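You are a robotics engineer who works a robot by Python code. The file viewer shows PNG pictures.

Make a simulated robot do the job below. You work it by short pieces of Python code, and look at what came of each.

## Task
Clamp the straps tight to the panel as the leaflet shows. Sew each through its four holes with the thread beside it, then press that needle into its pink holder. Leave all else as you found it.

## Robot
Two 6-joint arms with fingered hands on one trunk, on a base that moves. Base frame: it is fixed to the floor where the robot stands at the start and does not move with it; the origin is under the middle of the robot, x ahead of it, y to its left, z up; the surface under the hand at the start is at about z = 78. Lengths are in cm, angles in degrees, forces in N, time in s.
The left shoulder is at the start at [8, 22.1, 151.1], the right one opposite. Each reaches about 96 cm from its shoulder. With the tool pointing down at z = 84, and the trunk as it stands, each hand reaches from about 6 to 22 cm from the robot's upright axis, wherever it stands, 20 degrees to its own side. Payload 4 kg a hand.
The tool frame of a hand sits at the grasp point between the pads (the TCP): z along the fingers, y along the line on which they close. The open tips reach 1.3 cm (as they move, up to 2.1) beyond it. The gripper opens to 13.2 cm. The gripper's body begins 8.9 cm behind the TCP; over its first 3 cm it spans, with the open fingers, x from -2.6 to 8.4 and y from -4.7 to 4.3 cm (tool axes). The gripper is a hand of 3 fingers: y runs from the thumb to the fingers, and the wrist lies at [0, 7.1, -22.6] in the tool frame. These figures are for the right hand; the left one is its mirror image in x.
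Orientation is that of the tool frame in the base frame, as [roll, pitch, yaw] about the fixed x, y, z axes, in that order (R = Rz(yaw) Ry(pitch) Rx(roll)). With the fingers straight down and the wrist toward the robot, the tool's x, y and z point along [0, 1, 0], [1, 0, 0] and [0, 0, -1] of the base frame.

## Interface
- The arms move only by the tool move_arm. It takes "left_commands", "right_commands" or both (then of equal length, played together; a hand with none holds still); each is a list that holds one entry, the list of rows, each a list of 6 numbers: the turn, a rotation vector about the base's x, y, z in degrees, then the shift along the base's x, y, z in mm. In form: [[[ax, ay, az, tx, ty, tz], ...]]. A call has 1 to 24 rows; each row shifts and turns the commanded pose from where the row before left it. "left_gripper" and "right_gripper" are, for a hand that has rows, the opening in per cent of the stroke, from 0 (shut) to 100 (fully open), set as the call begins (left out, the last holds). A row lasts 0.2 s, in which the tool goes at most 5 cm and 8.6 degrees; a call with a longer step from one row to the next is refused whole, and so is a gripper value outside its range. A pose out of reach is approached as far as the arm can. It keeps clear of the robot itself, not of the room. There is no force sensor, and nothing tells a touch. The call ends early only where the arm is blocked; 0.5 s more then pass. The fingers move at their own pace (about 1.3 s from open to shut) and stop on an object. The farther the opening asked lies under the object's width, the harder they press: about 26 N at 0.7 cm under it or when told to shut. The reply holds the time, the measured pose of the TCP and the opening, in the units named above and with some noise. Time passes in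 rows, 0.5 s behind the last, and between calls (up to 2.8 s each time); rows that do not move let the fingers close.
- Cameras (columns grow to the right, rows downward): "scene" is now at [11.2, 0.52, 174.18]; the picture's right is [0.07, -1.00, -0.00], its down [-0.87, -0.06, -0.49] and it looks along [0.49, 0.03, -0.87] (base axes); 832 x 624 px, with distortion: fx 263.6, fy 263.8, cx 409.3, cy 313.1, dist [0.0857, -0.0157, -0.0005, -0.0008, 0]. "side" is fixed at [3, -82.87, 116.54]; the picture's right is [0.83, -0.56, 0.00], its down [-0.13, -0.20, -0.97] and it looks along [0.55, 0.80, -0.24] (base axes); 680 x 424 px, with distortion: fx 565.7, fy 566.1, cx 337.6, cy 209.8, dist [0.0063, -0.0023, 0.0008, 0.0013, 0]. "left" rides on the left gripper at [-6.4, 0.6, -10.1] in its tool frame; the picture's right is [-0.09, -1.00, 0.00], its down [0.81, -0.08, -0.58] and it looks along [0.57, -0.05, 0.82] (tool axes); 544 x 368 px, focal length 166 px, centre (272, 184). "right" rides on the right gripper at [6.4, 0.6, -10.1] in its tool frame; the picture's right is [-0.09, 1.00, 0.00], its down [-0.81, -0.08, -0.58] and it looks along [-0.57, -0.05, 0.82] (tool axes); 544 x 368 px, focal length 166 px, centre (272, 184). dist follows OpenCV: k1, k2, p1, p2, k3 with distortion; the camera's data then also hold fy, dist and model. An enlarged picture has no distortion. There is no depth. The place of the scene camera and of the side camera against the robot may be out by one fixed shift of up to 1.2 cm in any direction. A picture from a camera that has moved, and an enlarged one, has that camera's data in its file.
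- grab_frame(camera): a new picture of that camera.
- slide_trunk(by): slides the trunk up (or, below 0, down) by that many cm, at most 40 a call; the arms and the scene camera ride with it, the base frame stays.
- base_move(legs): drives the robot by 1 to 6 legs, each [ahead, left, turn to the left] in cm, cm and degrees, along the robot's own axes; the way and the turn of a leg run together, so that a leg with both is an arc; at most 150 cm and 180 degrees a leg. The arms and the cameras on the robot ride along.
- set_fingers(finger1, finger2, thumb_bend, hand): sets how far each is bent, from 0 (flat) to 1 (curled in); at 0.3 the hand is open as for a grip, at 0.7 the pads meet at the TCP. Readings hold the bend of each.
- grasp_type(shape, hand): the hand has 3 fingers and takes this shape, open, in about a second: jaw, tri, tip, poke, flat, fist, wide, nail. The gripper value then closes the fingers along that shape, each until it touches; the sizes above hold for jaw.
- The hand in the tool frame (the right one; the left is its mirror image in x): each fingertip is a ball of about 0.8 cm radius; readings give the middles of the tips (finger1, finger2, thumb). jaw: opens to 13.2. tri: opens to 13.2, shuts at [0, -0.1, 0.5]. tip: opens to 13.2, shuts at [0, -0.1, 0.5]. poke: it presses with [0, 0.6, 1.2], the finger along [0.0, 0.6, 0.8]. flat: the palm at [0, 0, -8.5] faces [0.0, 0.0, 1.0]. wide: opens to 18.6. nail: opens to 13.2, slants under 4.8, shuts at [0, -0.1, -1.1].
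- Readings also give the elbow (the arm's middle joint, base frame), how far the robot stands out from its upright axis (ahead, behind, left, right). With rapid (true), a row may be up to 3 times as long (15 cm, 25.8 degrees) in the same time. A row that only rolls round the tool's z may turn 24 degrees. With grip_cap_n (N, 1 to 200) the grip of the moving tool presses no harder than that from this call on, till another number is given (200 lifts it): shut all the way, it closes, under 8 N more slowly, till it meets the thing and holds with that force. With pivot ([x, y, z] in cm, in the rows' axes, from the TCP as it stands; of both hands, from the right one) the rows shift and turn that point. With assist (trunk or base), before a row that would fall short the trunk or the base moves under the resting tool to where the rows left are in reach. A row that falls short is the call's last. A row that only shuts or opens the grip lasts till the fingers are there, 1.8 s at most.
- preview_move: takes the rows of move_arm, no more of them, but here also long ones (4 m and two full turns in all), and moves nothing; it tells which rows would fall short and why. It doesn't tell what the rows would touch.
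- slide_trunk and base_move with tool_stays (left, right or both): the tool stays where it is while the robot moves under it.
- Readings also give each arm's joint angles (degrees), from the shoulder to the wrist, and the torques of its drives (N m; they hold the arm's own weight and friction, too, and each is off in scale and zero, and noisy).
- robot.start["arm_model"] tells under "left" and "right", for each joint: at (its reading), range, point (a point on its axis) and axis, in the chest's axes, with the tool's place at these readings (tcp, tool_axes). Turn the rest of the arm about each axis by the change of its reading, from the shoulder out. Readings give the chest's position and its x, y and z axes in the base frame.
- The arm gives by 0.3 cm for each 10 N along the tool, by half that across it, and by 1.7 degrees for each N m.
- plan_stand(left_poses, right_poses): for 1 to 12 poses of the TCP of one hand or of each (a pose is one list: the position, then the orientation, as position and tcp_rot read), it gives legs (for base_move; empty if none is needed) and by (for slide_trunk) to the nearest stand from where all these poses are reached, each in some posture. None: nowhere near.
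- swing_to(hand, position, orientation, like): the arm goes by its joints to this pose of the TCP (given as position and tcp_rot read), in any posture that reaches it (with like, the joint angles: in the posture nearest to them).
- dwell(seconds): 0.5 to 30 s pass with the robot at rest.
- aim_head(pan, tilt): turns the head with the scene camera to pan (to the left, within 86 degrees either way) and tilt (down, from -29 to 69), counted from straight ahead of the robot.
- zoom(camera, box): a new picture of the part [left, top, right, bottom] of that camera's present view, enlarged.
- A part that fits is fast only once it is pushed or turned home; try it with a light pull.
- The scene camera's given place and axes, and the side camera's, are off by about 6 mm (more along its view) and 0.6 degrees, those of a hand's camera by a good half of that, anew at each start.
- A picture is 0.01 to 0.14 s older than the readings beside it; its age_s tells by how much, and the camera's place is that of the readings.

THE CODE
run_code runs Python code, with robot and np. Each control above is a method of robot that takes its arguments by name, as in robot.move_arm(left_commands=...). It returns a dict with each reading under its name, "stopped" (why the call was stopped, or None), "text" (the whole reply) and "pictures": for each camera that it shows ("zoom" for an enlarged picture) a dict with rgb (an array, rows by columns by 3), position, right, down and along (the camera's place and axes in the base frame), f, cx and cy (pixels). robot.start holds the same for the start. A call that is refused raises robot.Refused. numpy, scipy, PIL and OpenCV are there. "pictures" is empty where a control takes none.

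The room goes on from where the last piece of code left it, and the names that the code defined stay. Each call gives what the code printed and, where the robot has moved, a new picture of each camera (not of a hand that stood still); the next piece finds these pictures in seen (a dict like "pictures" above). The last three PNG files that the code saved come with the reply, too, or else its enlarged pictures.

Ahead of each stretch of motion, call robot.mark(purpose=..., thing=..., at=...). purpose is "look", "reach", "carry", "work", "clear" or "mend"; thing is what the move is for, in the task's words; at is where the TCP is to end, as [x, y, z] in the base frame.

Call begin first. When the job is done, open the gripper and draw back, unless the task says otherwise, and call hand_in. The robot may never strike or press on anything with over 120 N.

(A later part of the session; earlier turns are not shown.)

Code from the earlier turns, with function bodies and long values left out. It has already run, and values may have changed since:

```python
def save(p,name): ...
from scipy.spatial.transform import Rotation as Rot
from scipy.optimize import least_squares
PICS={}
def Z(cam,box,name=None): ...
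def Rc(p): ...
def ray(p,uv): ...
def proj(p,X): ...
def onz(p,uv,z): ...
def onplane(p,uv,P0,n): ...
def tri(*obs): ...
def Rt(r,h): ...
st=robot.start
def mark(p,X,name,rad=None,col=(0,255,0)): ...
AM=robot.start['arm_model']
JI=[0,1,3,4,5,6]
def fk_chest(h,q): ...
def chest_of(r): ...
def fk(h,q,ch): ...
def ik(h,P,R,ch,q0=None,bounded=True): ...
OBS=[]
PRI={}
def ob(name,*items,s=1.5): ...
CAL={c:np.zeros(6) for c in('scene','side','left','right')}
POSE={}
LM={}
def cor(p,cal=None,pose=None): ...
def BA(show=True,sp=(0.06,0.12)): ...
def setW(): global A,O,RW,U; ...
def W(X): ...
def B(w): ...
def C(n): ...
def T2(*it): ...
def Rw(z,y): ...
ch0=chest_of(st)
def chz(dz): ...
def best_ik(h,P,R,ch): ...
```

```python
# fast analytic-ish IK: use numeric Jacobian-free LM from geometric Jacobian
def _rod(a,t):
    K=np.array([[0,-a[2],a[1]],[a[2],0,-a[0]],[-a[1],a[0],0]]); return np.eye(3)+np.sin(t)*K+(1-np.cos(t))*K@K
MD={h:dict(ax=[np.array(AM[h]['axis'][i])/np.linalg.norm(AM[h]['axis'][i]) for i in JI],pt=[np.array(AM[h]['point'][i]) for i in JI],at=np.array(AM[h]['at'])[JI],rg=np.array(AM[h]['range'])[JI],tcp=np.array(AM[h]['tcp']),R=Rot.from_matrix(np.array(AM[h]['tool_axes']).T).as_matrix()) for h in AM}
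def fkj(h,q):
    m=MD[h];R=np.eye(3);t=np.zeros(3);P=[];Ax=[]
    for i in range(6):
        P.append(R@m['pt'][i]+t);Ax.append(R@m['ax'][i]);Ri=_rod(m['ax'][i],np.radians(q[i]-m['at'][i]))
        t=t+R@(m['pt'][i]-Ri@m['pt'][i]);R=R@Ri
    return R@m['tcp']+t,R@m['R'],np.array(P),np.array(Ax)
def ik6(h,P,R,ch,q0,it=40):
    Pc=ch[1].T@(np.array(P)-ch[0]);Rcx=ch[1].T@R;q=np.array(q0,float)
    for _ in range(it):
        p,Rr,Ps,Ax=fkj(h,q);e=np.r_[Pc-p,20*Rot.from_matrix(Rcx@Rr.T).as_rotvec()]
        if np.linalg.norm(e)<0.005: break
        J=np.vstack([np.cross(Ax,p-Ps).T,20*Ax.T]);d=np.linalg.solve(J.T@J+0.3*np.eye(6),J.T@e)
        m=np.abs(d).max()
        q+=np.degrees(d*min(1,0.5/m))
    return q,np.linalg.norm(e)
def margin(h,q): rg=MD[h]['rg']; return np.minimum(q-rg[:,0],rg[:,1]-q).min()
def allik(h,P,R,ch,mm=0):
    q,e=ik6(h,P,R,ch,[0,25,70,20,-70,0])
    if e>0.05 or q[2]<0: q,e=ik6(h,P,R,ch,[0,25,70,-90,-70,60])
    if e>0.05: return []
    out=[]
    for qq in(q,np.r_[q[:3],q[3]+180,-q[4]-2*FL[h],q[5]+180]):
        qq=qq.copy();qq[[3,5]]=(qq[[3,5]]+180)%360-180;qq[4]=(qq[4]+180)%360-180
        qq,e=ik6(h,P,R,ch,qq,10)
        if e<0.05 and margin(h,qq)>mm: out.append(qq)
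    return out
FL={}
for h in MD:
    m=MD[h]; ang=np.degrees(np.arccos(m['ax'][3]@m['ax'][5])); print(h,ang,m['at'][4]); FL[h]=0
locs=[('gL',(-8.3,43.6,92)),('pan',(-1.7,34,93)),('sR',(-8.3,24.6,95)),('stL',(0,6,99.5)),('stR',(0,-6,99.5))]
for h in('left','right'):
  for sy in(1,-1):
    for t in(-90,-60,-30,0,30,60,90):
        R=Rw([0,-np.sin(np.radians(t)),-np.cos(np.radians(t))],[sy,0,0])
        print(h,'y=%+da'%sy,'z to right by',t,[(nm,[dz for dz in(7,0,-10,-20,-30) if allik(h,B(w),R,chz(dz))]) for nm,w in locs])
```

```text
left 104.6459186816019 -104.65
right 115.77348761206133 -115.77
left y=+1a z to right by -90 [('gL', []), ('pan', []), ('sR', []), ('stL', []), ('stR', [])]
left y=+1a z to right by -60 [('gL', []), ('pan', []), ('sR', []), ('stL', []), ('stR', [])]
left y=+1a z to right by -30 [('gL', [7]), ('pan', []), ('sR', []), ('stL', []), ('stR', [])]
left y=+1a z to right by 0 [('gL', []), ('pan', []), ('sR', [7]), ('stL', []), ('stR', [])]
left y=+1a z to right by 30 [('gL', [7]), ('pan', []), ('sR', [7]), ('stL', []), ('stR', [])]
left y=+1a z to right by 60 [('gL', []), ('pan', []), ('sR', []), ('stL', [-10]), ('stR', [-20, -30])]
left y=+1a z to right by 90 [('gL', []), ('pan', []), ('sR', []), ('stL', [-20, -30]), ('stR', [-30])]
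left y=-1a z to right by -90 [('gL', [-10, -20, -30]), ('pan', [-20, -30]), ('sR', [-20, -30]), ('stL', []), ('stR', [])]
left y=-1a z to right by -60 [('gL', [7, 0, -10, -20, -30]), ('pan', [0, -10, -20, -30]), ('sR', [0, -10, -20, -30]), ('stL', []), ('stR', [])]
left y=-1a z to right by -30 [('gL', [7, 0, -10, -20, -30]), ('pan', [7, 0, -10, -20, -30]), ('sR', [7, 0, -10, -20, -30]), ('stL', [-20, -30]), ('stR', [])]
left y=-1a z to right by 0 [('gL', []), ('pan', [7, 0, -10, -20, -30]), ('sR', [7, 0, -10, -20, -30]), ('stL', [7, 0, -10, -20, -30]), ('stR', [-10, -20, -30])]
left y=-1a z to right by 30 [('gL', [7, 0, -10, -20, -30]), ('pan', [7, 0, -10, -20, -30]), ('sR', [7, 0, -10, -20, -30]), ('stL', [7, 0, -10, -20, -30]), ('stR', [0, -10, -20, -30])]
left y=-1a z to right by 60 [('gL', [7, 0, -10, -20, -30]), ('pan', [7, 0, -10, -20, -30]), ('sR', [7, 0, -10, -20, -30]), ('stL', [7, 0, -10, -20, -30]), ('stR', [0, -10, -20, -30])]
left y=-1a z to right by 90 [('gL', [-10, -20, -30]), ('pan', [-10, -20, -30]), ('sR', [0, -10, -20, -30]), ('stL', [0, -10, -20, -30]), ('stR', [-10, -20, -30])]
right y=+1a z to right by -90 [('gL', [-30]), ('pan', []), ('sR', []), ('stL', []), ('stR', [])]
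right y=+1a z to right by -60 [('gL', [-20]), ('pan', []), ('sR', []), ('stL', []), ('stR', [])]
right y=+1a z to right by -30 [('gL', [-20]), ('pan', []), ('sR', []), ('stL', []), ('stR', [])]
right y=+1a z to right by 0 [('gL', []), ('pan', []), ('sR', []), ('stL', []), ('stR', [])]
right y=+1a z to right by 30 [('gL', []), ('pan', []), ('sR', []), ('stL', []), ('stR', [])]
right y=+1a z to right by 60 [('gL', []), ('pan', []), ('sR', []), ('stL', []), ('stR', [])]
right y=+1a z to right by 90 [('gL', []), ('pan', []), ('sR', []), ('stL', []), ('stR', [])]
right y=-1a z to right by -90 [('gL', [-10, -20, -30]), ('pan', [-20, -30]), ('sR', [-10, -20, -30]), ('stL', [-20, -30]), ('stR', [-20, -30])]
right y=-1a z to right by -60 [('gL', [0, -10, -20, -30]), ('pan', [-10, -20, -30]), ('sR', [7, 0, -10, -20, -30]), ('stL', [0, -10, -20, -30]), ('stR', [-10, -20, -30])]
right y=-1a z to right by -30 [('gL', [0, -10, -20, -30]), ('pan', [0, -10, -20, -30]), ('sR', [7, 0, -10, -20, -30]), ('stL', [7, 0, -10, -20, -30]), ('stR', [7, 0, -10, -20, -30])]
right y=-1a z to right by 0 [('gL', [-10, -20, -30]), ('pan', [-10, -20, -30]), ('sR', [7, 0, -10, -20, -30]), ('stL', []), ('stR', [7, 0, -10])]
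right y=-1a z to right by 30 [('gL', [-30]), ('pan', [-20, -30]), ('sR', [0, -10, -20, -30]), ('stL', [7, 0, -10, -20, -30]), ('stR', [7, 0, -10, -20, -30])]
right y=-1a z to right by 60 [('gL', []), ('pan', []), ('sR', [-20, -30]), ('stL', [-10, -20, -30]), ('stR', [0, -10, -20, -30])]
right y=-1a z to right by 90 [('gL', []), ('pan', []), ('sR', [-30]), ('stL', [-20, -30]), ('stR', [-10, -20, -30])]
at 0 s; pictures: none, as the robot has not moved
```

```python
def RT(t,sy=-1): return Rw([0,-np.sin(np.radians(t)),-np.cos(np.radians(t))],[sy,0,0])
RE=Rw([1,0,0],[0,1,0])
def spheres(h,q,ch,gap=3.0):
    p,R,Ps,Ax=fkj(h,q); T=lambda x:ch[0]+np.array(x)@ch[1].T
    p=T(p);R=ch[1]@R;Ps=T(Ps);S=[]
    def seg(a,b,r0,r1,n,tag):
        for s in np.linspace(0,1,n): S.append((a+(b-a)*s,r0+(r1-r0)*s,tag))
    seg(Ps[1],Ps[2],8,7,8,'upper');seg(Ps[2],Ps[2],8.5,8.5,1,'elbow');seg(Ps[3],Ps[4],6,4.5,7,'fore');seg(Ps[4],Ps[4],6.3,6.3,1,'wrist')
    t=lambda v:p+R@np.array(v,float); m=1 if h=='right' else -1
    seg(Ps[4],t([0,1.2,-15]),4.2,3.8,4,'flange')
    for y in(-1.8,1.5): seg(t([0,y,-11.7]),t([0,y,-11.7]),3.0,3.0,1,'palm')
    seg(t([m*3.5,0.6,-11.5]),t([m*7,0.6,-11]),1.2,2.2,3,'cam')
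    g=gap/2+0.85
    for x,sy in((1.2,1),(-1.2,1),(0,-1)):
        k=max(g,3.0+0.35*g)
        seg(t([x,sy*g,.45]),t([x,sy*(g+0.2),-2]),0.85,0.95,3,'tip');seg(t([x,sy*(g+.2),-2]),t([x,sy*k,-5]),1.0,1.15,3,'finger');seg(t([x,sy*k,-5]),t([x,sy*3.0,-9]),1.1,1.1,3,'finger')
    return np.array([s[0] for s in S]),np.array([s[1] for s in S]),[s[2] for s in S]
BOX={'table':((-29.5,25),(-36,150),(74,78)),'standbase':((-4.8,6.8),(-12.3,12.3),(78,79.6)),'postL':((0,2),(4,8),(78,94.4)),'postR':((0,2),(-8,-4),(78,94.4)),
'shelf':((7.2,25),(-33,13),(91.5,93)),'holdL':((-11,-7.3),(13.7,17.4),(78,81.4)),'holdR':((-11,-7.3),(-17.4,-13.7),(78,81.4)),'spoolL':((-7.7,-5.5),(9,11),(78,81.6)),'spoolR':((-7.7,-5.5),(-11,-9),(78,81.6)),
'rack':((-21,0),(21,47),(78,80.7)),'r_pan':((-2.1,-1.3),(24,44.2),(78,94.2)),'r_sR':((-8.5,-7.8),(22.7,26.6),(78,99.7)),'r_sL':((-8.5,-7.8),(29,33),(78,99.7)),'r_gR':((-9,-8.2),(35.4,39.3),(78,93.3)),'r_gL':((-8.5,-8),(41.7,45.6),(78,93.3)),
'r_bR':((-14.6,-13.8),(22.7,26.6),(78,87.3)),'r_bL':((-14.6,-13.8),(29,33),(78,87.3)),'r_rR':((-19.7,-19.3),(35.3,39.3),(78,87.3)),'r_rL':((-19.7,-19.3),(41.6,45.6),(78,87.3)),'wall':((25,40),(-100,100),(0,250))}
def clear(S,skip=()):
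    Pw=W(S[0]);out=[]
    for n,b in BOX.items():
        if n in skip: continue
        b=np.array(b);d=np.linalg.norm(np.maximum(0,np.maximum(b[:,0]-Pw,Pw-b[:,1])),axis=1)-S[1];i=d.argmin();out.append((round(float(d[i]),1),n,S[2][i]))
    m=(Pw[:,1]>-38)&(Pw[:,1]<16)&(Pw[:,2]<128)
    if m.any():
        d=np.where(m,(LEAF[0]+(Pw[:,2]-93.4)*np.tan(LEAF[1])-Pw[:,0])*np.cos(LEAF[1])-S[1],99);d=np.where(Pw[:,2]>90,d,99);i=d.argmin();out.append((round(float(d[i]),1),'leaflet',S[2][i]))
    return sorted(out)
def sight(S,c,X):
    d=X-c;L=np.linalg.norm(d);d/=L;s=np.clip((S[0]-c)@d,0,L-1);e=np.linalg.norm(S[0]-c-np.outer(s,d),axis=1)-S[1];i=e.argmin();return round(float(e[i]),1),S[2][i]
print('leaflet TR',T2(('s11',(561,184)),('h7',(629,205))))
PICS['h10']=Z('scene',[405,160,545,275]);PICS['s14']=Z('side',[420,40,680,230])
print(T2(('s14',(673,21)),('h10',(746,37))))
w,_=T2(('s14',(673,21)),('h10',(746,37)));LEAF=(7.6,np.arctan2(w[0]-7.685,w[2]-93.4));print(np.degrees(LEAF[1]))
SIDE=np.array([3,-82.87,116.54])
for dz in(-15,-22):
  sc=np.array([11.2,.52,174.18+dz])
  for t in(10,20,30):
    for nm,w in [('gL',(-8.3,43.6,92)),('pan',(-1.7,34,93)),('sR',(-8.3,24.6,96)),('stL',(-4,6,99.5)),('stR',(-4,-6,99.5)),('stR0',(0,-6,103))]:
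        for q in allik('left',B(w),RT(t),chz(dz)):
            S=spheres('left',q,chz(dz));print(dz,t,nm,np.round(q),[sight(S,c,B((w[0],w[1],z))) for c in(sc,SIDE) for z in(92.5,87.5)] if nm[:2]=='st' else '')
```

```text
leaflet TR (array([  7.685, -32.102,  93.415]), array([0.032, 0.032]))
(array([ 22.811, -31.935, 119.43 ]), array([0.044, 0.044]))
30.160496559765917
-15 10 pan [   4.   16.  105.    1.  -80. -166.] 
-15 10 sR [ -11.   13.  114.   -8.  -87. -154.] 
-15 10 stL [ -27.   34.   87.  -18.  -84. -140.] [(-0.2, 'fore'), (0.6, 'fore'), (5.1, 'tip'), (9.7, 'tip')]
-15 10 stL [-27.  34.  87. 162.  84.  40.] [(-0.2, 'fore'), (0.6, 'fore'), (5.1, 'tip'), (9.7, 'tip')]
-15 10 stR [ -35.   48.   62.  -24.  -76. -129.] [(-1.1, 'fore'), (-0.8, 'fore'), (5.0, 'tip'), (9.6, 'tip')]
-15 10 stR [-35.  48.  62. 156.  76.  51.] [(-1.1, 'fore'), (-0.8, 'fore'), (5.0, 'tip'), (9.6, 'tip')]
-15 10 stR0 [ -32.   55.   54.  -23.  -74. -131.] [(-0.2, 'fore'), (0.0, 'fore'), (8.5, 'tip'), (13.0, 'tip')]
-15 10 stR0 [-32.  55.  54. 157.  74.  49.] [(-0.2, 'fore'), (0.0, 'fore'), (8.5, 'tip'), (13.0, 'tip')]
-15 20 gL [  22.    5.  116. -159.   81.    3.] 
-15 20 pan [   9.   14.  105.   12.  -77. -166.] 
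-15 20 sR [  -6.   10.  116.    2.  -82. -153.] 
-15 20 stL [ -23.   30.   92.  -11.  -80. -138.] [(1.1, 'tip'), (2.8, 'fore'), (5.3, 'tip'), (9.7, 'tip')]
-15 20 stR [ -33.   42.   71.  -17.  -72. -127.] [(0.8, 'fore'), (1.3, 'fore'), (5.1, 'tip'), (9.6, 'tip')]
-15 20 stR [-33.  42.  71. 163.  72.  53.] [(0.8, 'fore'), (1.3, 'fore'), (5.1, 'tip'), (9.6, 'tip')]
-15 20 stR0 [ -30.   49.   64.  -16.  -72. -130.] [(1.6, 'fore'), (2.0, 'fore'), (8.4, 'tip'), (12.9, 'tip')]
-15 30 gL [  27.    5.  113. -148.   80.    3.] 
-15 30 pan [  13.   13.  104.   23.  -74. -166.] 
-15 30 pan [  13.   13.  104. -157.   74.   14.] 
-15 30 sR [  -1.    7.  117.   12.  -77. -152.] 
-15 30 stL [ -20.   26.   96.   -3.  -74. -135.] [(1.0, 'tip'), (3.8, 'tip'), (5.1, 'tip'), (9.6, 'tip')]
-15 30 stR [ -30.   37.   77.  -11.  -67. -125.] [(1.4, 'tip'), (3.4, 'fore'), (4.9, 'tip'), (9.4, 'tip')]
-15 30 stR0 [ -28.   44.   71.   -9.  -67. -128.] [(3.7, 'fore'), (4.1, 'fore'), (8.2, 'tip'), (12.7, 'tip')]
-22 10 pan [   4.   21.  110.    1.  -90. -166.] 
-22 10 sR [ -11.   19.  119.   -8.  -98. -156.] 
-22 10 stL [ -27.   39.   91.  -18.  -93. -143.] [(-0.0, 'fore'), (0.2, 'fore'), (5.1, 'tip'), (9.7, 'tip')]
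-22 10 stL [-27.  39.  91. 162.  93.  37.] [(-0.0, 'fore'), (0.2, 'fore'), (5.1, 'tip'), (9.7, 'tip')]
-22 10 stR [ -35.   52.   66.  -23.  -84. -132.] [(-1.4, 'fore'), (-0.6, 'fore'), (5.0, 'tip'), (9.6, 'tip')]
-22 10 stR [-35.  52.  66. 157.  84.  48.] [(-1.4, 'fore'), (-0.6, 'fore'), (5.0, 'tip'), (9.6, 'tip')]
-22 10 stR0 [ -32.   59.   57.  -22.  -82. -134.] [(-0.5, 'fore'), (0.1, 'fore'), (8.5, 'tip'), (13.0, 'tip')]
-22 10 stR0 [-32.  59.  57. 158.  82.  46.] [(-0.5, 'fore'), (0.1, 'fore'), (8.5, 'tip'), (13.0, 'tip')]
-22 20 gL [  22.   10.  122. -159.   92.    7.] 
-22 20 pan [   9.   19.  111.   12.  -87. -163.] 
-22 20 sR [  -6.   17.  121.    2.  -94. -152.] 
-22 20 stL [ -23.   35.   96.  -10.  -89. -139.] [(1.4, 'tip'), (2.9, 'fore'), (5.3, 'tip'), (9.7, 'tip')]
-22 20 stR [ -33.   46.   75.  -17.  -80. -130.] [(0.8, 'fore'), (1.2, 'fore'), (5.1, 'tip'), (9.6, 'tip')]
-22 20 stR [-33.  46.  75. 163.  80.  50.] [(0.8, 'fore'), (1.2, 'fore'), (5.1, 'tip'), (9.6, 'tip')]
-22 20 stR0 [ -30.   54.   67.  -15.  -79. -132.] [(1.6, 'fore'), (2.0, 'fore'), (8.4, 'tip'), (12.9, 'tip')]
-22 30 gL [  27.   10.  120.   32.  -90. -171.] 
-22 30 gL [  27.   10.  120. -148.   90.    9.] 
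-22 30 pan [  13.   18.  110.   22.  -84. -162.] 
-22 30 pan [  13.   18.  110. -158.   84.   18.] 
-22 30 sR [  -1.   14.  122.   12.  -89. -149.] 
-22 30 stL [ -20.   31.  100.   -2.  -83. -136.] [(1.4, 'tip'), (4.3, 'tip'), (5.1, 'tip'), (9.6, 'tip')]
-22 30 stR [ -30.   41.   81.  -10.  -75. -127.] [(1.7, 'tip'), (3.3, 'fore'), (4.9, 'tip'), (9.4, 'tip')]
-22 30 stR0 [ -28.   48.   74.   -8.  -75. -129.] [(3.8, 'fore'), (4.0, 'fore'), (8.2, 'tip'), (12.7, 'tip')]
at 0 s; pictures: 053_zoom.png, 054_zoom.png
```

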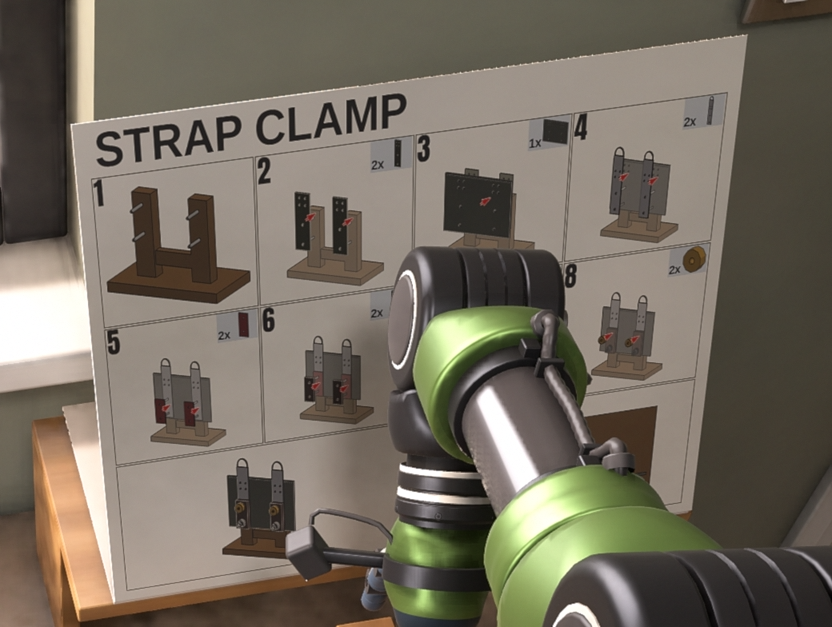

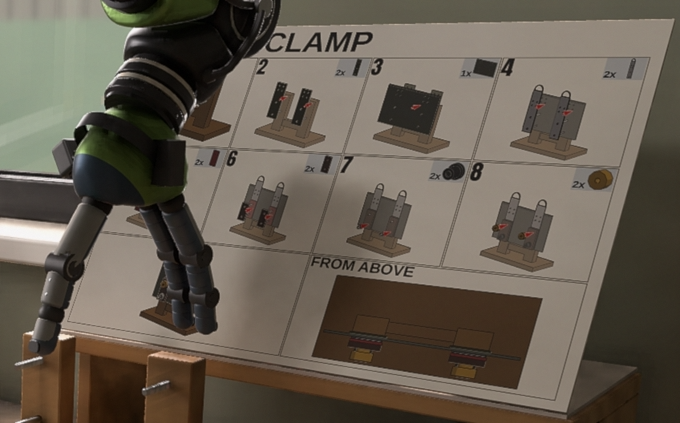

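```python
def RN(r): return Rw([1,0,0],[0,np.cos(np.radians(r)),np.sin(np.radians(r))])   # r=0: fingers left, 90: fingers up
RD=Rw([0,0,-1],[0,1,0])
for dz in(-22,-28):
  ch=chz(dz); sc=np.array([11.2,.52,174.18+dz]); print('== dz',dz)
  for nm,w,R in [('gL40',(-8.3,43.6,91.3),RT(40)),('gL40up',(-11,43.6,101),RT(40)),('gL30',(-8.3,43.6,91.3),RT(30)),('gR35',(-8.6,37.3,91.3),RT(35)),('pan25',(-1.7,34,92),RT(25)),('pan25up',(-1.7,34,116),RT(25)),('stR40',(-4,-6,98.5),RT(40)),
   ('rL',(-20,43.6,85),RE),('rL-',(-23,43.6,88),RE),('bR',(-14.6,24.6,85),RE),('E L',(-4,6,92),RE),('E R',(-1.5,-6,92),RE),('capR',(-2.5,-6,87.5),RE),('nutL',(-23.7,41.8,80),RD),('capR',(-22.5,29.4,80),RD)]+[('nut%d'%r,(-3,u,92.5),RN(r)) for u in(6,-6) for r in(-90,-60,-30,30,90,150,180,210)]:
    for q in allik('left',B(w),R,ch):
        S=spheres('left',q,ch);print(nm,w[1],np.round(q),clear(S)[:2],[sight(S,c,B((w[0],w[1],z)))[0] for c in(sc,SIDE) for z in(92.5,87.5)] if abs(w[1])<7 else '')
```

```text
postL', 'tip'), (2.1, 'table', 'wrist')] [0.9, -0.6, 0.6, 1.2]
nut-60 6 [-39.  13.  72.  34.  48. 101.] [(1.7, 'postL', 'tip'), (2.1, 'table', 'wrist')] [0.9, -0.6, 0.6, 1.2]
nut-30 6 [-37.   9.  82.  37.  24.  75.] [(1.7, 'postL', 'tip'), (4.7, 'table', 'wrist')] [1.5, -0.3, -0.6, 2.3]
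nut-30 6 [ -37.    9.   82. -143.  -24. -105.] [(1.7, 'postL', 'tip'), (4.7, 'table', 'wrist')] [1.5, -0.3, -0.6, 2.3]
nut30 6 [-37.   9.  93. -25. -34.  92.] [(1.7, 'postL', 'tip'), (6.9, 'leaflet', 'tip')] [-0.1, -0.5, 1.0, 0.2]
nut30 6 [-37.   9.  93. 155.  34. -88.] [(1.7, 'postL', 'tip'), (6.9, 'leaflet', 'tip')] [-0.1, -0.5, 1.0, 0.2]
nut90 6 [-41.  17.  88. -41. -75.  55.] [(1.7, 'postL', 'tip'), (6.3, 'leaflet', 'tip')] [-0.5, -0.3, 0.5, -0.1]
nut90 6 [ -41.   17.   88.  139.   75. -125.] [(1.7, 'postL', 'tip'), (6.3, 'leaflet', 'tip')] [-0.5, -0.3, 0.5, -0.1]
nut150 6 [-45.  25.  70. -72. -96.  21.] [(1.7, 'postL', 'tip'), (6.5, 'table', 'cam')] [1.2, 0.5, -0.5, 2.5]
nut150 6 [ -45.   25.   70.  108.   96. -159.] [(1.7, 'postL', 'tip'), (6.5, 'table', 'cam')] [1.2, 0.5, -0.5, 2.5]
nut180 6 [-46.  27.  61. -90. -99.   2.] [(1.7, 'postL', 'tip'), (5.3, 'table', 'cam')] [1.4, 0.8, -0.9, 0.8]
nut210 6 [ -45.   27.   55. -108.  -97.  -18.] [(1.7, 'postL', 'tip'), (4.7, 'table', 'wrist')] [0.8, 0.3, 0.4, -0.2]
nut210 6 [-45.  27.  55.  72.  97. 162.] [(1.7, 'postL', 'tip'), (4.7, 'table', 'wrist')] [0.8, 0.3, 0.4, -0.2]
nut-60 -6 [ -46.   34.   39. -145.  -62.  -78.] [(1.7, 'postR', 'tip'), (2.1, 'table', 'wrist')] [1.2, -0.2, 0.6, 1.0]
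nut-60 -6 [-46.  34.  39.  35.  62. 102.] [(1.7, 'postR', 'tip'), (2.1, 'table', 'wrist')] [1.2, -0.2, 0.6, 1.0]
nut-30 -6 [-45.  26.  56.  40.  35.  71.] [(1.7, 'postR', 'tip'), (4.7, 'table', 'wrist')] [1.6, -0.6, -0.7, 2.3]
nut-30 -6 [ -45.   26.   56. -140.  -35. -109.] [(1.7, 'postR', 'tip'), (4.7, 'table', 'wrist')] [1.6, -0.6, -0.7, 2.3]
nut30 -6 [-45.  24.  71. -42. -33. 111.] [(1.7, 'postR', 'tip'), (6.9, 'leaflet', 'tip')] [-0.6, -0.1, 1.1, 0.0]
nut30 -6 [-45.  24.  71. 137.  33. -69.] [(1.7, 'postR', 'tip'), (6.9, 'leaflet', 'tip')] [-0.6, -0.1, 1.1, 0.0]
nut90 -6 [-48.  34.  61. -45. -72.  67.] [(1.7, 'postR', 'tip'), (6.3, 'leaflet', 'tip')] [-0.8, 0.1, 0.5, -0.7]
nut90 -6 [ -48.   34.   61.  135.   72. -113.] [(1.7, 'postR', 'tip'), (6.3, 'leaflet', 'tip')] [-0.8, 0.1, 0.5, -0.7]
== dz -28
gL40 43.6 [  32.   14.  120.   42.  -94. -164.] [(1.2, 'r_gL', 'tip'), (2.4, 'r_pan', 'finger')] 
gL40 43.6 [  32.   14.  120. -138.   94.   16.] [(1.2, 'r_gL', 'tip'), (2.4, 'r_pan', 'finger')] 
gL40up 43.6 [  33.   22.  130.   45. -108. -152.] [(5.3, 'table', 'elbow'), (6.5, 'r_gL', 'tip')] 
gL40up 43.6 [  33.   22.  130. -135.  108.   28.] [(5.3, 'table', 'elbow'), (6.5, 'r_gL', 'tip')] 
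gL30 43.6 [  27.   15.  123.   32.  -98. -166.] [(1.2, 'r_gL', 'tip'), (2.2, 'r_pan', 'finger')] 
gL30 43.6 [  27.   15.  123. -148.   98.   14.] [(1.2, 'r_gL', 'tip'), (2.2, 'r_pan', 'finger')] 
gR35 37.3 [  21.   12.  125.   31.  -93. -159.] [(1.1, 'r_gR', 'tip'), (1.8, 'r_pan', 'finger')] 
gR35 37.3 [  21.   12.  125. -149.   93.   21.] [(1.1, 'r_gR', 'tip'), (1.8, 'r_pan', 'finger')] 
pan25 34 [  11.   23.  113.   17.  -93. -160.] [(1.1, 'r_pan', 'tip'), (1.9, 'r_sL', 'finger')] 
pan25 34 [  11.   23.  113. -163.   93.   20.] [(1.1, 'r_pan', 'tip'), (1.9, 'r_sL', 'finger')] 
stR40 -6 [ -28.   41.   88.   -3.  -75. -124.] [(3.3, 'postR', 'tip'), (7.1, 'postL', 'cam')] [1.3, 4.6, 3.8, 8.3]
rL 43.6 [ 38. -41. 125.  93. -65.  -7.] [(-0.5, 'r_rL', 'tip'), (1.1, 'r_rR', 'tip')] 
rL- 43.6 [ 46. -47. 132.  92. -73.  -5.] [(2.0, 'r_rL', 'tip'), (2.7, 'r_rR', 'tip')] 
bR 24.6 [-28. -26. 117. -39.  -2. 129.] [(-0.5, 'r_bR', 'tip'), (1.2, 'r_bL', 'tip')] 
bR 24.6 [-28. -26. 117. 141.   2. -51.] [(-0.5, 'r_bR', 'tip'), (1.2, 'r_bL', 'tip')] 
E L 6 [-37.   7.  99. -35. -19. 124.] [(2.7, 'postL', 'tip'), (6.3, 'table', 'fore')] [1.2, 0.8, 0.5, 1.4]
E L 6 [-37.   7.  99. 145.  19. -56.] [(2.7, 'postL', 'tip'), (6.3, 'table', 'fore')] [1.2, 0.8, 0.5, 1.4]
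E R -6 [-43.  24.  74. -64. -19. 153.] [(0.3, 'postR', 'tip'), (5.3, 'leaflet', 'tip')] [0.9, -0.2, 0.7, 1.0]
E R -6 [-43.  24.  74. 116.  19. -27.] [(0.3, 'postR', 'tip'), (5.3, 'leaflet', 'tip')] [0.9, -0.2, 0.7, 1.0]
capR -6 [-44.  24.  68.  95.  18.  -5.] [(1.2, 'postR', 'tip'), (3.2, 'table', 'wrist')] [4.0, 0.7, 4.0, 0.5]
capR 29.4 [  -3.   -3.  128.   40. -107.  126.] [(-0.6, 'rack', 'tip'), (0.7, 'table', 'tip')] 
capR 29.4 [  -3.   -3.  128. -140.  107.  -54.] [(-0.6, 'rack', 'tip'), (0.7, 'table', 'tip')] 
nut-90 6 [ -41.   16.   75. -135.  -63.  -67.] [(1.1, 'table', 'wrist'), (1.7, 'postL', 'tip')] [-0.2, -0.5, 1.4, 0.3]
nut-90 6 [-41.  16.  75.  45.  63. 113.] [(1.1, 'table', 'wrist'), (1.7, 'postL', 'tip')] [-0.2, -0.5, 1.4, 0.3]
nut-60 6 [ -39.   11.   83. -140.  -40.  -88.] [(1.7, 'postL', 'tip'), (2.1, 'table', 'wrist')] [0.9, -0.6, 0.6, 1.2]
nut-60 6 [-39.  11.  83.  40.  40.  92.] [(1.7, 'postL', 'tip'), (2.1, 'table', 'wrist')] [0.9, -0.6, 0.6, 1.2]
nut-30 6 [-37.   8.  92.  57.  17.  53.] [(1.7, 'postL', 'tip'), (4.3, 'table', 'fore')] [1.5, -1.0, -0.6, 2.3]
nut-30 6 [ -37.    8.   92. -123.  -17. -127.] [(1.7, 'postL', 'tip'), (4.3, 'table', 'fore')] [1.5, -1.0, -0.6, 2.3]
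nut30 6 [-37.  10. 101. -21. -43.  86.] [(1.7, 'postL', 'tip'), (6.9, 'leaflet', 'tip')] [-0.1, -1.0, 1.0, 0.2]
nut30 6 [-37.  10. 101. 159.  43. -94.] [(1.7, 'postL', 'tip'), (6.9, 'leaflet', 'tip')] [-0.1, -1.0, 1.0, 0.2]
nut90 6 [-41.  19.  95. -39. -82.  49.] [(1.7, 'postL', 'tip'), (6.3, 'leaflet', 'tip')] [-0.8, -0.3, 0.5, -0.1]
nut90 6 [ -41.   19.   95.  141.   82. -131.] [(1.7, 'postL', 'tip'), (6.3, 'leaflet', 'tip')] [-0.8, -0.3, 0.5, -0.1]
nut150 6 [-45.  25.  79. -73. -99.  11.] [(1.7, 'postL', 'tip'), (6.5, 'table', 'cam')] [1.3, 0.6, -0.5, 2.5]
nut150 6 [ -45.   25.   79.  107.   99. -169.] [(1.7, 'postL', 'tip'), (6.5, 'table', 'cam')] [1.3, 0.6, -0.5, 2.5]
nut180 6 [-46.  26.  72. -91. -99.  -8.] [(1.7, 'postL', 'tip'), (5.3, 'table', 'cam')] [1.4, 0.8, -0.9, 0.8]
nut180 6 [-46.  26.  72.  89.  99. 172.] [(1.7, 'postL', 'tip'), (5.3, 'table', 'cam')] [1.4, 0.8, -0.9, 0.8]
nut210 6 [ -45.   25.   68. -109.  -94.  -29.] [(1.7, 'postL', 'tip'), (4.7, 'table', 'wrist')] [0.7, -0.1, 0.4, -0.2]
nut210 6 [-45.  25.  68.  71.  94. 151.] [(1.7, 'postL', 'tip'), (4.7, 'table', 'wrist')] [0.7, -0.1, 0.4, -0.2]
nut-90 -6 [ -48.   38.   41. -136.  -77.  -63.] [(1.1, 'table', 'wrist'), (1.7, 'postR', 'tip')] [0.2, -0.9, 1.3, -0.0]
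nut-90 -6 [-48.  38.  41.  44.  77. 117.] [(1.1, 'table', 'wrist'), (1.7, 'postR', 'tip')] [0.2, -0.9, 1.3, -0.0]
nut-60 -6 [ -46.   29.   57. -140.  -52.  -88.] [(1.7, 'postR', 'tip'), (2.1, 'table', 'wrist')] [1.2, -0.2, 0.6, 1.0]
nut-60 -6 [-46.  29.  57.  40.  52.  92.] [(1.7, 'postR', 'tip'), (2.1, 'table', 'wrist')] [1.2, -0.2, 0.6, 1.0]
nut-30 -6 [-45.  25.  69.  54.  27.  55.] [(1.7, 'postR', 'tip'), (4.7, 'table', 'wrist')] [1.6, -0.6, -0.7, 2.3]
nut-30 -6 [ -45.   24.   69. -126.  -27. -125.] [(1.7, 'postR', 'tip'), (4.7, 'table', 'wrist')] [1.6, -0.6, -0.7, 2.3]
nut30 -6 [-45.  25.  80. -34. -41. 101.] [(1.7, 'postR', 'tip'), (6.9, 'leaflet', 'tip')] [-0.6, -0.2, 1.1, 0.0]
nut30 -6 [-45.  25.  80. 146.  41. -79.] [(1.7, 'postR', 'tip'), (6.9, 'leaflet', 'tip')] [-0.6, -0.2, 1.1, 0.0]
nut90 -6 [-48.  35.  69. -43. -79.  60.] [(1.7, 'postR', 'tip'), (6.3, 'leaflet', 'tip')] [-0.6, 0.1, 0.5, -0.7]
nut90 -6 [ -48.   35.   69.  137.   79. -120.] [(1.7, 'postR', 'tip'), (6.3, 'leaflet', 'tip')] [-0.6, 0.1, 0.5, -0.7]
nut150 -6 [ -51.   47.   42.  -71. -100.   28.] [(1.7, 'postR', 'tip'), (4.9, 'holdR', 'cam')] [1.5, -0.2, -0.1, 0.4]
nut150 -6 [ -51.   47.   42.  109.  100. -152.] [(1.7, 'postR', 'tip'), (4.9, 'holdR', 'cam')] [1.5, -0.2, -0.1, 0.4]
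nut180 -6 [ -51.   55.   21.  -86. -104.   15.] [(1.7, 'postR', 'tip'), (5.3, 'table', 'cam')] [1.2, -0.0, -0.4, -0.2]
nut180 -6 [ -51.   55.   20.   94.  104. -165.] [(1.7, 'postR', 'tip'), (5.3, 'table', 'cam')] [1.2, -0.0, -0.4, -0.2]
at 0 s; pictures: none, as the robot has not moved
```

```python
DZ=-24; ch=chz(DZ); sc=np.array([11.2,.52,174.18+DZ])
tg=[B(w) for w in[(-3,6,87),(-3,-6,87),(-3,6,100),(-3,-6,100),(-3,-10,103),(-8,43,92),(-8,25,96),(-20,40,86),(-23,30,80)]]
rng=np.random.default_rng(0); res=[]
q0=np.array(st['right_joint angles'])[JI]
for i in range(2500):
    q=np.array([rng.uniform(0,35),rng.uniform(50,100),rng.uniform(30,90),rng.uniform(-40,40),rng.uniform(-108,-80),rng.uniform(-40,40)])
    S=spheres('right',q,ch,13)
    if min(sight(S,c,X)[0] for c in(sc,SIDE) for X in tg)<2: continue
    cl=clear(S)[0]
    if cl[0]<8: continue
    res.append((np.abs(q-q0).sum(),q,cl))
res.sort(key=lambda x:x[0])
for c,q,cl in res[:8]:
    p,R,Ps,_=fkj('right',q);print(round(c),np.round(q),cl,W(ch[0]+ch[1]@p),ch[0]+ch[1]@p,'elbow',ch[0]+Ps[2])
qa=np.array(st['left_joint angles'])[JI]
Rg=RT(40);Pg=B((-8.25,43.6,91.3));Ppre=Pg-6*Rg[:,2]
qb=allik('left',Ppre,Rg,ch)[0];print(qb)
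for s in np.linspace(0,1,11):
    q=qa+(qb-qa)*s;S=spheres('left',q,ch0,13-10*min(1,s*4));print(round(s,1),W(ch0[0]+ch0[1]@fkj('left',q)[0]),clear(S)[:2])
```

```text
84 [  17.   73.   36.   -6. -105.   13.] (11.6, 'leaflet', 'finger') [  3.714 -42.122 107.438] [ 84.247 -49.736 107.438] elbow [ 43.528 -32.704 120.309]
87 [  16.   80.   48.    0. -107.    5.] (12.5, 'wall', 'tip') [  7.819 -39.425 125.953] [ 87.591 -46.138 125.953] elbow [ 44.125 -32.676 124.819]
89 [   9.   87.   40.  -10. -104.    5.] (8.2, 'wall', 'tip') [ 11.794 -33.652 129.478] [ 90.075 -39.584 129.478] elbow [ 45.234 -27.892 128.979]
90 [  16.   68.   42.  -18. -104.    8.] (11.0, 'leaflet', 'cam') [  1.923 -44.016 105.056] [ 82.959 -52.002 105.056] elbow [ 42.866 -31.998 116.795]
92 [ 16.  71.  30.  -8. -90.  -1.] (8.0, 'leaflet', 'cam') [  7.942 -41.816 102.791] [ 88.28  -48.431 102.791] elbow [ 43.353 -32.346 119.001]
92 [  25.   70.   46.    7. -107.   -4.] (15.7, 'shelf', 'tip') [  2.247 -44.519 110.054] [ 83.394 -52.413 110.054] elbow [ 41.349 -37.292 118.322]
92 [  31.   89.   31.    1. -106.    5.] (24.9, 'wall', 'tip') [ -4.639 -55.469 124.741] [ 79.317 -64.689 124.741] elbow [ 40.387 -41.167 130.382]
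92 [   2.   83.   31.  -36. -107.    6.] (8.0, 'leaflet', 'tip') [  9.416 -32.403 120.308] [ 87.468 -38.938 120.308] elbow [ 45.7   -23.192 126.467]
[  36.917   15.884  118.053   45.277  -96.94  -166.641]
0.0 [ 9.449 30.405 98.503] [(3.2, 'r_pan', 'finger'), (7.5, 'r_sL', 'finger')]
0.1 [ 10.041  30.015 100.826] [(7.0, 'r_pan', 'finger'), (9.3, 'wall', 'tip')]
0.2 [  9.862  30.102 103.795] [(10.8, 'r_pan', 'tip'), (11.3, 'wall', 'tip')]
0.3 [  8.86   30.763 107.076] [(13.2, 'wall', 'tip'), (13.4, 'r_pan', 'finger')]
0.4 [  7.078  32.011 110.316] [(15.2, 'r_pan', 'tip'), (15.4, 'wall', 'tip')]
0.5 [  4.658  33.797 113.208] [(16.3, 'r_sL', 'tip'), (17.1, 'r_pan', 'tip')]
0.6 [  1.829  36.033 115.544] [(16.9, 'r_sL', 'tip'), (18.8, 'r_pan', 'tip')]
0.7 [ -1.127  38.615 117.246] [(17.9, 'r_sL', 'tip'), (20.5, 'r_pan', 'tip')]
0.8 [ -3.929  41.442 118.387] [(19.4, 'r_sL', 'tip'), (22.0, 'r_pan', 'tip')]
0.9 [ -6.347  44.42  119.17 ] [(21.3, 'r_sL', 'tip'), (23.3, 'r_pan', 'tip')]
1.0 [ -8.249  47.457 119.896] [(23.6, 'r_sL', 'tip'), (24.8, 'r_gL', 'tip')]
at 0 s; pictures: none, as the robot has not moved
```

```python
from scipy.spatial.transform import Slerp
LAST=dict(st); TID=[0]; LOG=[]
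CMD={h:[np.array(st[h+'_position'],float),Rt(st,h)] for h in('left','right')}
def upd(r,quiet=False):
    global LAST
    LAST=r; TID[0]+=1; LOG.append({k:v for k,v in r.items() if k!='pictures'}); LOG[-1]['cmd']={h:[CMD[h][0].copy(),CMD[h][1].copy()] for h in CMD}
    if r.get('stopped'): print('STOPPED:',r['stopped'])
def rep(hs=('left',)):
    r=LAST
    for h in hs:
        e=W(r[h+'_position'])-W(CMD[h][0]); er=RW.T@Rot.from_matrix(Rt(r,h)@CMD[h][1].T).as_rotvec(degrees=True)
        print(h,'t',r['t'],'W',W(r[h+'_position']),'meas-cmd',e,er.round(1),'gap',r[h+'_finger_gap'],'q',np.array(r[h+'_joint angles'])[JI].round())
def rows_of(start,poses):
    out=[];P,R=start
    for P2,R2 in poses:
        out.append([float(x) for x in np.r_[Rot.from_matrix(R2@R.T).as_rotvec(degrees=True),(P2-P)*10]]);P,R=P2,R2
    return out
def run(left=None,right=None,lg=None,rg=None,**kw):
    ps={h:list(p) for h,p in(('left',left),('right',right)) if p is not None}; n=max(len(p) for p in ps.values())
    for h in ps: ps[h]+=[ps[h][-1]]*(n-len(ps[h]))
    k=-(-n//24); cuts=np.linspace(0,n,k+1).round().astype(int)
    for i,j in zip(cuts[:-1],cuts[1:]):
        a=dict(kw)
        for h in ps: a[h+'_commands']=[rows_of(CMD[h],ps[h][i:j])]
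        if i==0:
            if lg is not None: a['left_gripper']=float(lg)
            if rg is not None: a['right_gripper']=float(rg)
        r=robot.move_arm(**a)
        for h in ps: CMD[h]=[ps[h][j-1][0].copy(),ps[h][j-1][1].copy()]
        upd(r)
        if r.get('stopped'):
            print(r['text'][:1500]); return False
    return True
def retime(dense,v=4.0,w=7.5,acc=3,end=3):
    # dense list of poses -> rows with ease in/out
    d=[max(np.linalg.norm(b[0]-a[0])/v,np.degrees(np.linalg.norm(Rot.from_matrix(b[1]@a[1].T).as_rotvec()))/w) for a,b in zip(dense[:-1],dense[1:])]
    s=np.r_[0,np.cumsum(d)];L=s[-1]
    if L<1e-9: return [dense[-1]]
    n=max(1,int(np.ceil(L)))
    while True:
        wt=np.array([min(1,(i+1)/acc,(n-i)/end) for i in range(n)])
        if wt.sum()>=L: break
        n+=1
    t=np.cumsum(wt)/wt.sum()*L; s=s+np.arange(len(s))*1e-12; t=np.minimum(t,s[-1])
    sl=Slerp(s,Rot.from_matrix([p[1] for p in dense]));P=np.array([p[0] for p in dense])
    out=[(np.array([np.interp(x,s,P[:,k]) for k in range(3)]),sl(x).as_matrix()) for x in t];out[-1]=(dense[-1][0].copy(),dense[-1][1].copy())
    return out
def lerp(a,b,s): return (a[0]+(b[0]-a[0])*s,Rot.from_rotvec(Rot.from_matrix(b[1]@a[1].T).as_rotvec()*s).as_matrix()@a[1])
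def dense_path(wps,blend=2.0):
    # straight legs with rounded corners
    def dist(a,b): return max(np.linalg.norm(b[0]-a[0]),np.degrees(np.linalg.norm(Rot.from_matrix(b[1]@a[1].T).as_rotvec()))*0.2,1e-6)
    bl=blend if hasattr(blend,'__len__') else [blend]*(len(wps)-2)
    out=[wps[0]];cur=wps[0]
    for i in range(1,len(wps)):
        if i<len(wps)-1:
            a=lerp(wps[i],wps[i-1],min(.5,bl[i-1]/dist(wps[i],wps[i-1])));b=lerp(wps[i],wps[i+1],min(.5,bl[i-1]/dist(wps[i],wps[i+1])))
            out+=[lerp(cur,a,s) for s in np.linspace(0,1,13)[1:]]+[lerp(lerp(a,wps[i],s),lerp(wps[i],b,s),s) for s in np.linspace(0,1,9)[1:]];cur=b
        else: out+=[lerp(cur,wps[i],s) for s in np.linspace(0,1,13)[1:]]
    return out
def path(h,wps,v=4.0,w=7.5,blend=2.0,acc=3,end=3,start=None):
    return retime(dense_path([tuple(start or CMD[h])]+[(np.array(p,float),R) for p,R in wps],blend),v,w,acc,end)
def jdense(h,qs,ch,start=None,goal=None):
    from scipy.interpolate import CubicSpline
    qs=np.array(qs,float);tt=np.r_[0,np.cumsum(np.linalg.norm(np.diff(qs,axis=0),axis=1))]
    f=CubicSpline(tt,qs,bc_type='natural');ss=np.linspace(0,1,81)
    D=[(ch[0]+ch[1]@p,ch[1]@R) for p,R,_,_ in(fkj(h,f(s*tt[-1])) for s in ss)]
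    s0=start or CMD[h];g=goal or D[-1]
    e0=(s0[0]-D[0][0],Rot.from_matrix(s0[1]@D[0][1].T).as_rotvec());e1=(g[0]-D[-1][0],Rot.from_matrix(g[1]@D[-1][1].T).as_rotvec())
    return [(p+e0[0]*(1-s)+e1[0]*s,Rot.from_rotvec(e0[1]*(1-s)+e1[1]*s).as_matrix()@R) for (p,R),s in zip(D,ss)]
def qnow(h): return np.array(LAST[h+'_joint angles'],float)[JI]
def check(h,poses,skip=(),gap=3,ch=None,q=None,every=0):
    ch=ch or chest_of(LAST);q=qnow(h) if q is None else q;worst=[];mm=(999,);jr=0;em=0
    for i,(P,R) in enumerate(poses):
        q2,e=ik6(h,P,R,ch,q);jr=max(jr,np.abs(q2-q).max());q=q2;em=max(em,e)
        if margin(h,q)<mm[0]: mm=(round(margin(h,q),1),i,q.round())
        c=clear(spheres(h,q,ch,gap),skip);worst+=[x+(i,) for x in c[:3]]
        if every and i%every==0: print('  ',i,W(P).round(1),q.round(),c[:2])
    b={}
    for x in sorted(worst): b.setdefault(x[1],x)
    print(h,len(poses),'rows; ikerr',round(em,2),'joint margin',mm,'max step',round(jr),'end q',q.round(),'\n   clear',list(b.values())[:4]);return q
def trunk(by,**kw):
    r=robot.slide_trunk(by=float(by),**kw)
    for h in CMD:
        if kw.get('tool_stays') not in(h,'both'): CMD[h][0]=CMD[h][0]+[0,0,by]
    upd(r)
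def Z(cam,box,name=None):
    r=robot.zoom(camera=cam,box=[float(b) for b in box])
    p=dict(r['pictures']['zoom']); p['cam']=cam; p['box']=box; p['key']=(cam,TID[0])
    if name: save(p,name+'.png'); PICS[name]=p
    return p
DZ=-26; ch=chz(DZ)
Ppre=Pg-6*Rg[:,2]; qb=allik('left',Ppre,Rg,ch)[0]
pl=retime(jdense('left',[qnow('left'),qb],ch0,goal=(Ppre-[0,0,DZ],Rg)),w=8.2,acc=2,end=2)
qp=np.array([19,70,44,0,-103,5.])
pr=retime(jdense('right',[qnow('right'),qp],ch0),v=3,w=4)
check('left',pl,gap=8);check('right',pr,gap=13);print(clear(spheres('right',qp,ch,13))[:3])
print(robot.preview_move(left_commands=[rows_of(CMD['left'],pl[:24])])['text'])
print(robot.preview_move(right_commands=[rows_of(CMD['right'],pr)])['text'])
```

```text
left 22 rows; ikerr 0.0 joint margin (np.float64(7.7), 21, array([  37.,   18.,  119.,   46.,  -99., -164.])) max step 9 end q [  37.   18.  119.   46.  -99. -164.] 
   clear [(6.2, 'r_pan', 'finger', 0), (9.3, 'wall', 'tip', 1), (10.3, 'r_sL', 'finger', 0), (27.1, 'r_gL', 'tip', 21)]
right 20 rows; ikerr 0.25 joint margin (np.float64(5.3), 4, array([   1.,   61.,   21.,    3., -110.,    5.])) max step 14 end q [  19.   70.   44.   -0. -103.    5.] 
   clear [(2.9, 'postR', 'tip', 0), (5.4, 'leaflet', 'tip', 3), (6.5, 'shelf', 'tip', 0), (12.2, 'wall', 'tip', 12)]
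[(10.7, 'shelf', 'tip'), (11.0, 'leaflet', 'finger'), (14.4, 'wall', 'tip')]
every row is in reach
left fingertips at the last pose, as now bent (base frame): [[43.8, 33.1, 120.8], [44.3, 31.3, 122.4], [58.5, 35.8, 121.7]]
every row is in reach
right fingertips at the last pose, as now bent (base frame): [[90.4, -50.8, 138.4], [89.4, -53.0, 138.4], [81.3, -47.8, 126.9]]
at 0 s; pictures: scene, side
```

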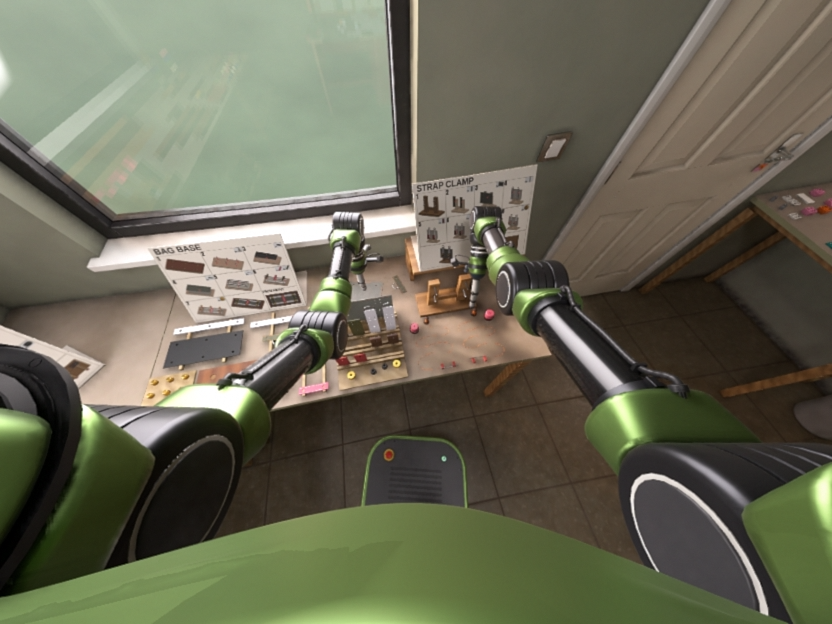

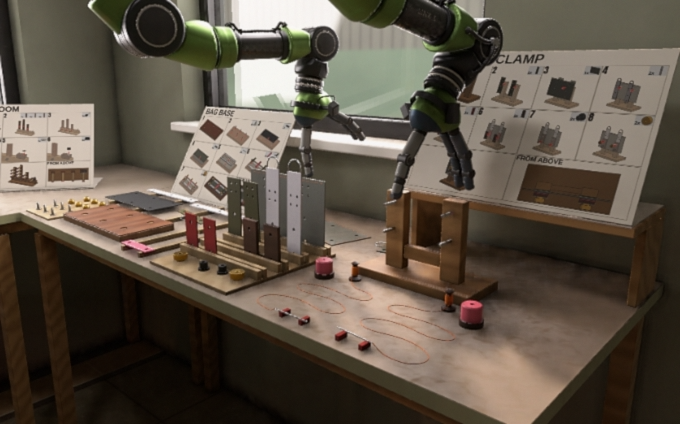

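```python
def mk(purpose,thing,P): robot.mark(purpose=purpose,thing=thing,at=[round(float(x),1) for x in P])
def pc(gap): return float(np.clip(gap/13.2*100,0,100))
mk('reach','left backing strip',Pg)
ok=run(left=pl,right=pr,lg=pc(2.6),rg=pc(3)); rep(('left','right'))
if ok:
    trunk(DZ); rep(('left','right'))
print(LAST['text'])
```

```text
left t 5.7 W [ -8.379  47.366 122.03 ] meas-cmd [-0.129 -0.09   0.134] [-0.2  0.3 -0.1] gap 2.57 q [  37.   18.  120.   46. -100. -164.]
right t 5.7 W [  4.868 -42.255 133.   ] meas-cmd [-0.24   0.123  0.305] [ 0.1 -0.1 -0.3] gap 2.92 q [  19.   69.   48.    0. -105.    5.]
left t 9.4 W [-8.512 47.286 96.1  ] meas-cmd [-0.262 -0.171  0.204] [-0.2  0.2 -0.2] gap 2.57 q [  37.   18.  120.   46. -100. -164.]
right t 9.4 W [  4.718 -42.404 107.16 ] meas-cmd [-0.389 -0.026  0.465] [ 0.1 -0.1 -0.3] gap 2.92 q [  19.   69.   47.    0. -105.    5.]
t: 9.4
left_position: [51.06, 34.18, 96.1]
left_tcp_rot: [179.7, -40.2, -76.2]
left_finger_gap: 2.57
left_shape: jaw
left_bend: [0.62, 0.62, 0.63]
left_fingertips: [[-1.19, 2.09, 0.51], [1.16, 2.14, 0.5], [-0.04, -2.23, 0.45]]
left_joint angles: [37.3, 17.6, 0.0, 120.1, 46.1, -99.7, -163.9]
left_joint torques: [4.44, 11.72, 0.63, 6.79, 0.22, 0.66, -0.05]
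left_elbow: [20.04, 31.23, 90.56]
right_position: [85.29, -49.77, 107.16]
right_tcp_rot: [129.0, -1.1, 65.8]
right_finger_gap: 2.92
right_shape: jaw
right_bend: [0.61, 0.61, 0.61]
right_fingertips: [[1.2, 2.34, 0.5], [-1.25, 2.34, 0.5], [0.01, -2.46, 0.37]]
right_joint angles: [19.3, 68.8, 0.0, 47.4, 0.2, -105.0, 5.1]
right_joint torques: [0.56, 27.36, 0.58, 7.15, -0.02, 0.35, -0.06]
right_elbow: [42.19, -34.17, 115.57]
trunk travel left (down, up): [-50.4, 33.6]
robot x, y, heading: [0.15, -0.29, -0.2]
stands out: [88.7, 29.0, 52.8, 52.9]
chest position: [0.44, -0.02, 125.32]
chest axes: [[1.0, 0.0, -0.003], [0.0, 1.0, 0.0001], [0.003, -0.0001, 1.0]]
head pan, tilt: [3.7, 60.1]
at 9 s; pictures: scene, right, left, side
```

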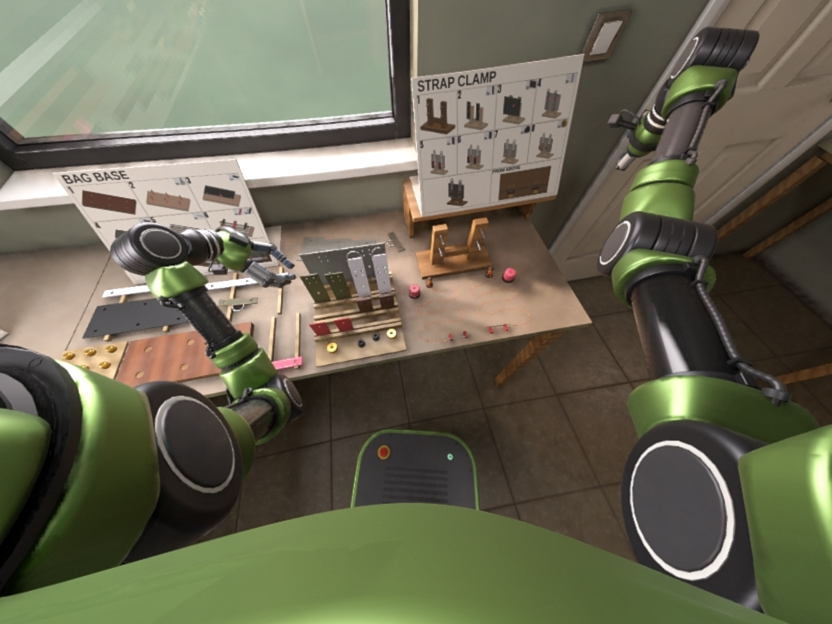

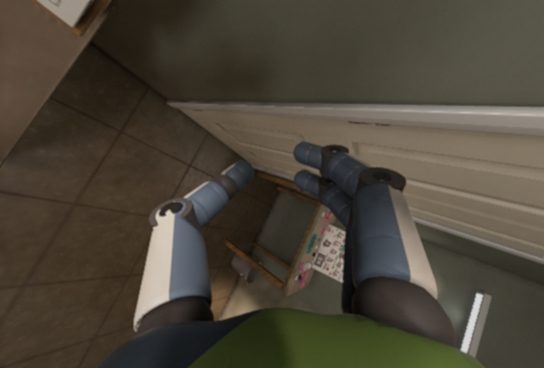

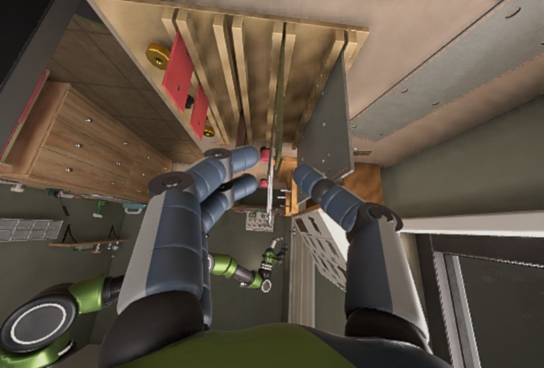

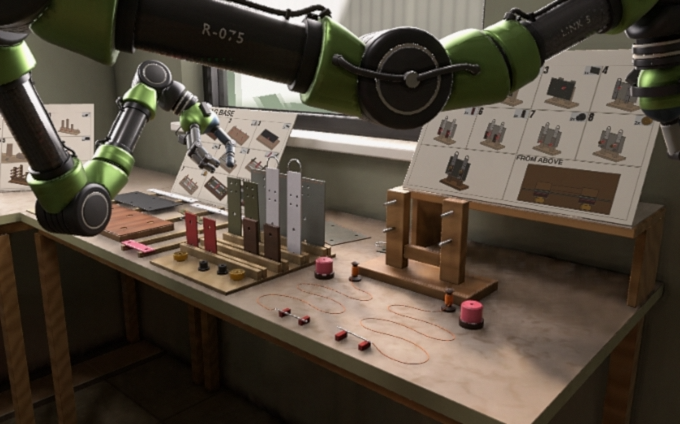

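```python
p=Z('left',[190,10,370,215],'l5')
p=Z('side',[170,100,283,215],'s15')
p=Z('scene',[410,60,585,220],'h11')
```

```text
at 9 s; pictures: l5.png, s15.png, h11.png
```

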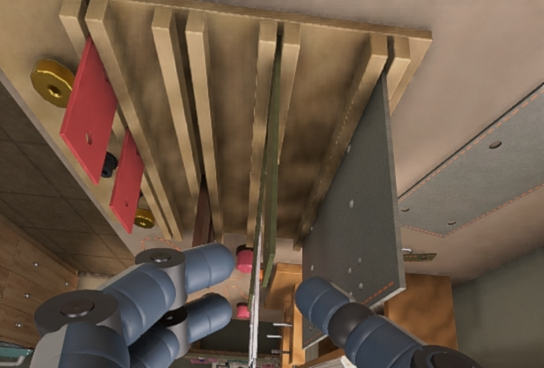

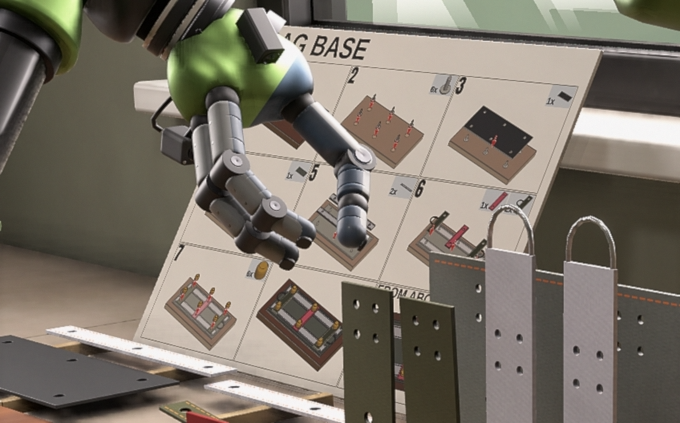

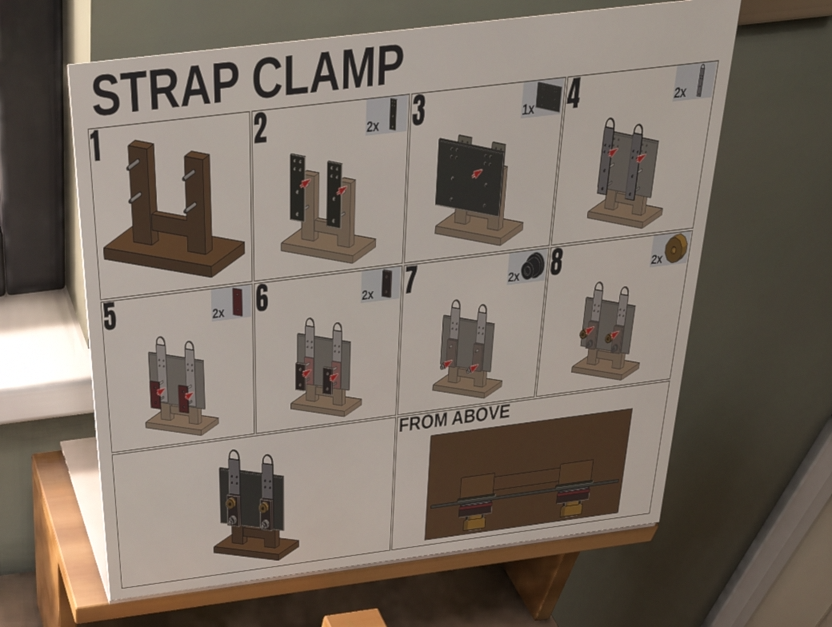

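```python
p=Z('scene',[255,228,400,320],'h12')
p=Z('scene',[405,205,525,300],'h13')
p=Z('scene',[305,300,410,372],'h14')
```

```text
at 9 s; pictures: h12.png, h13.png, h14.png
```

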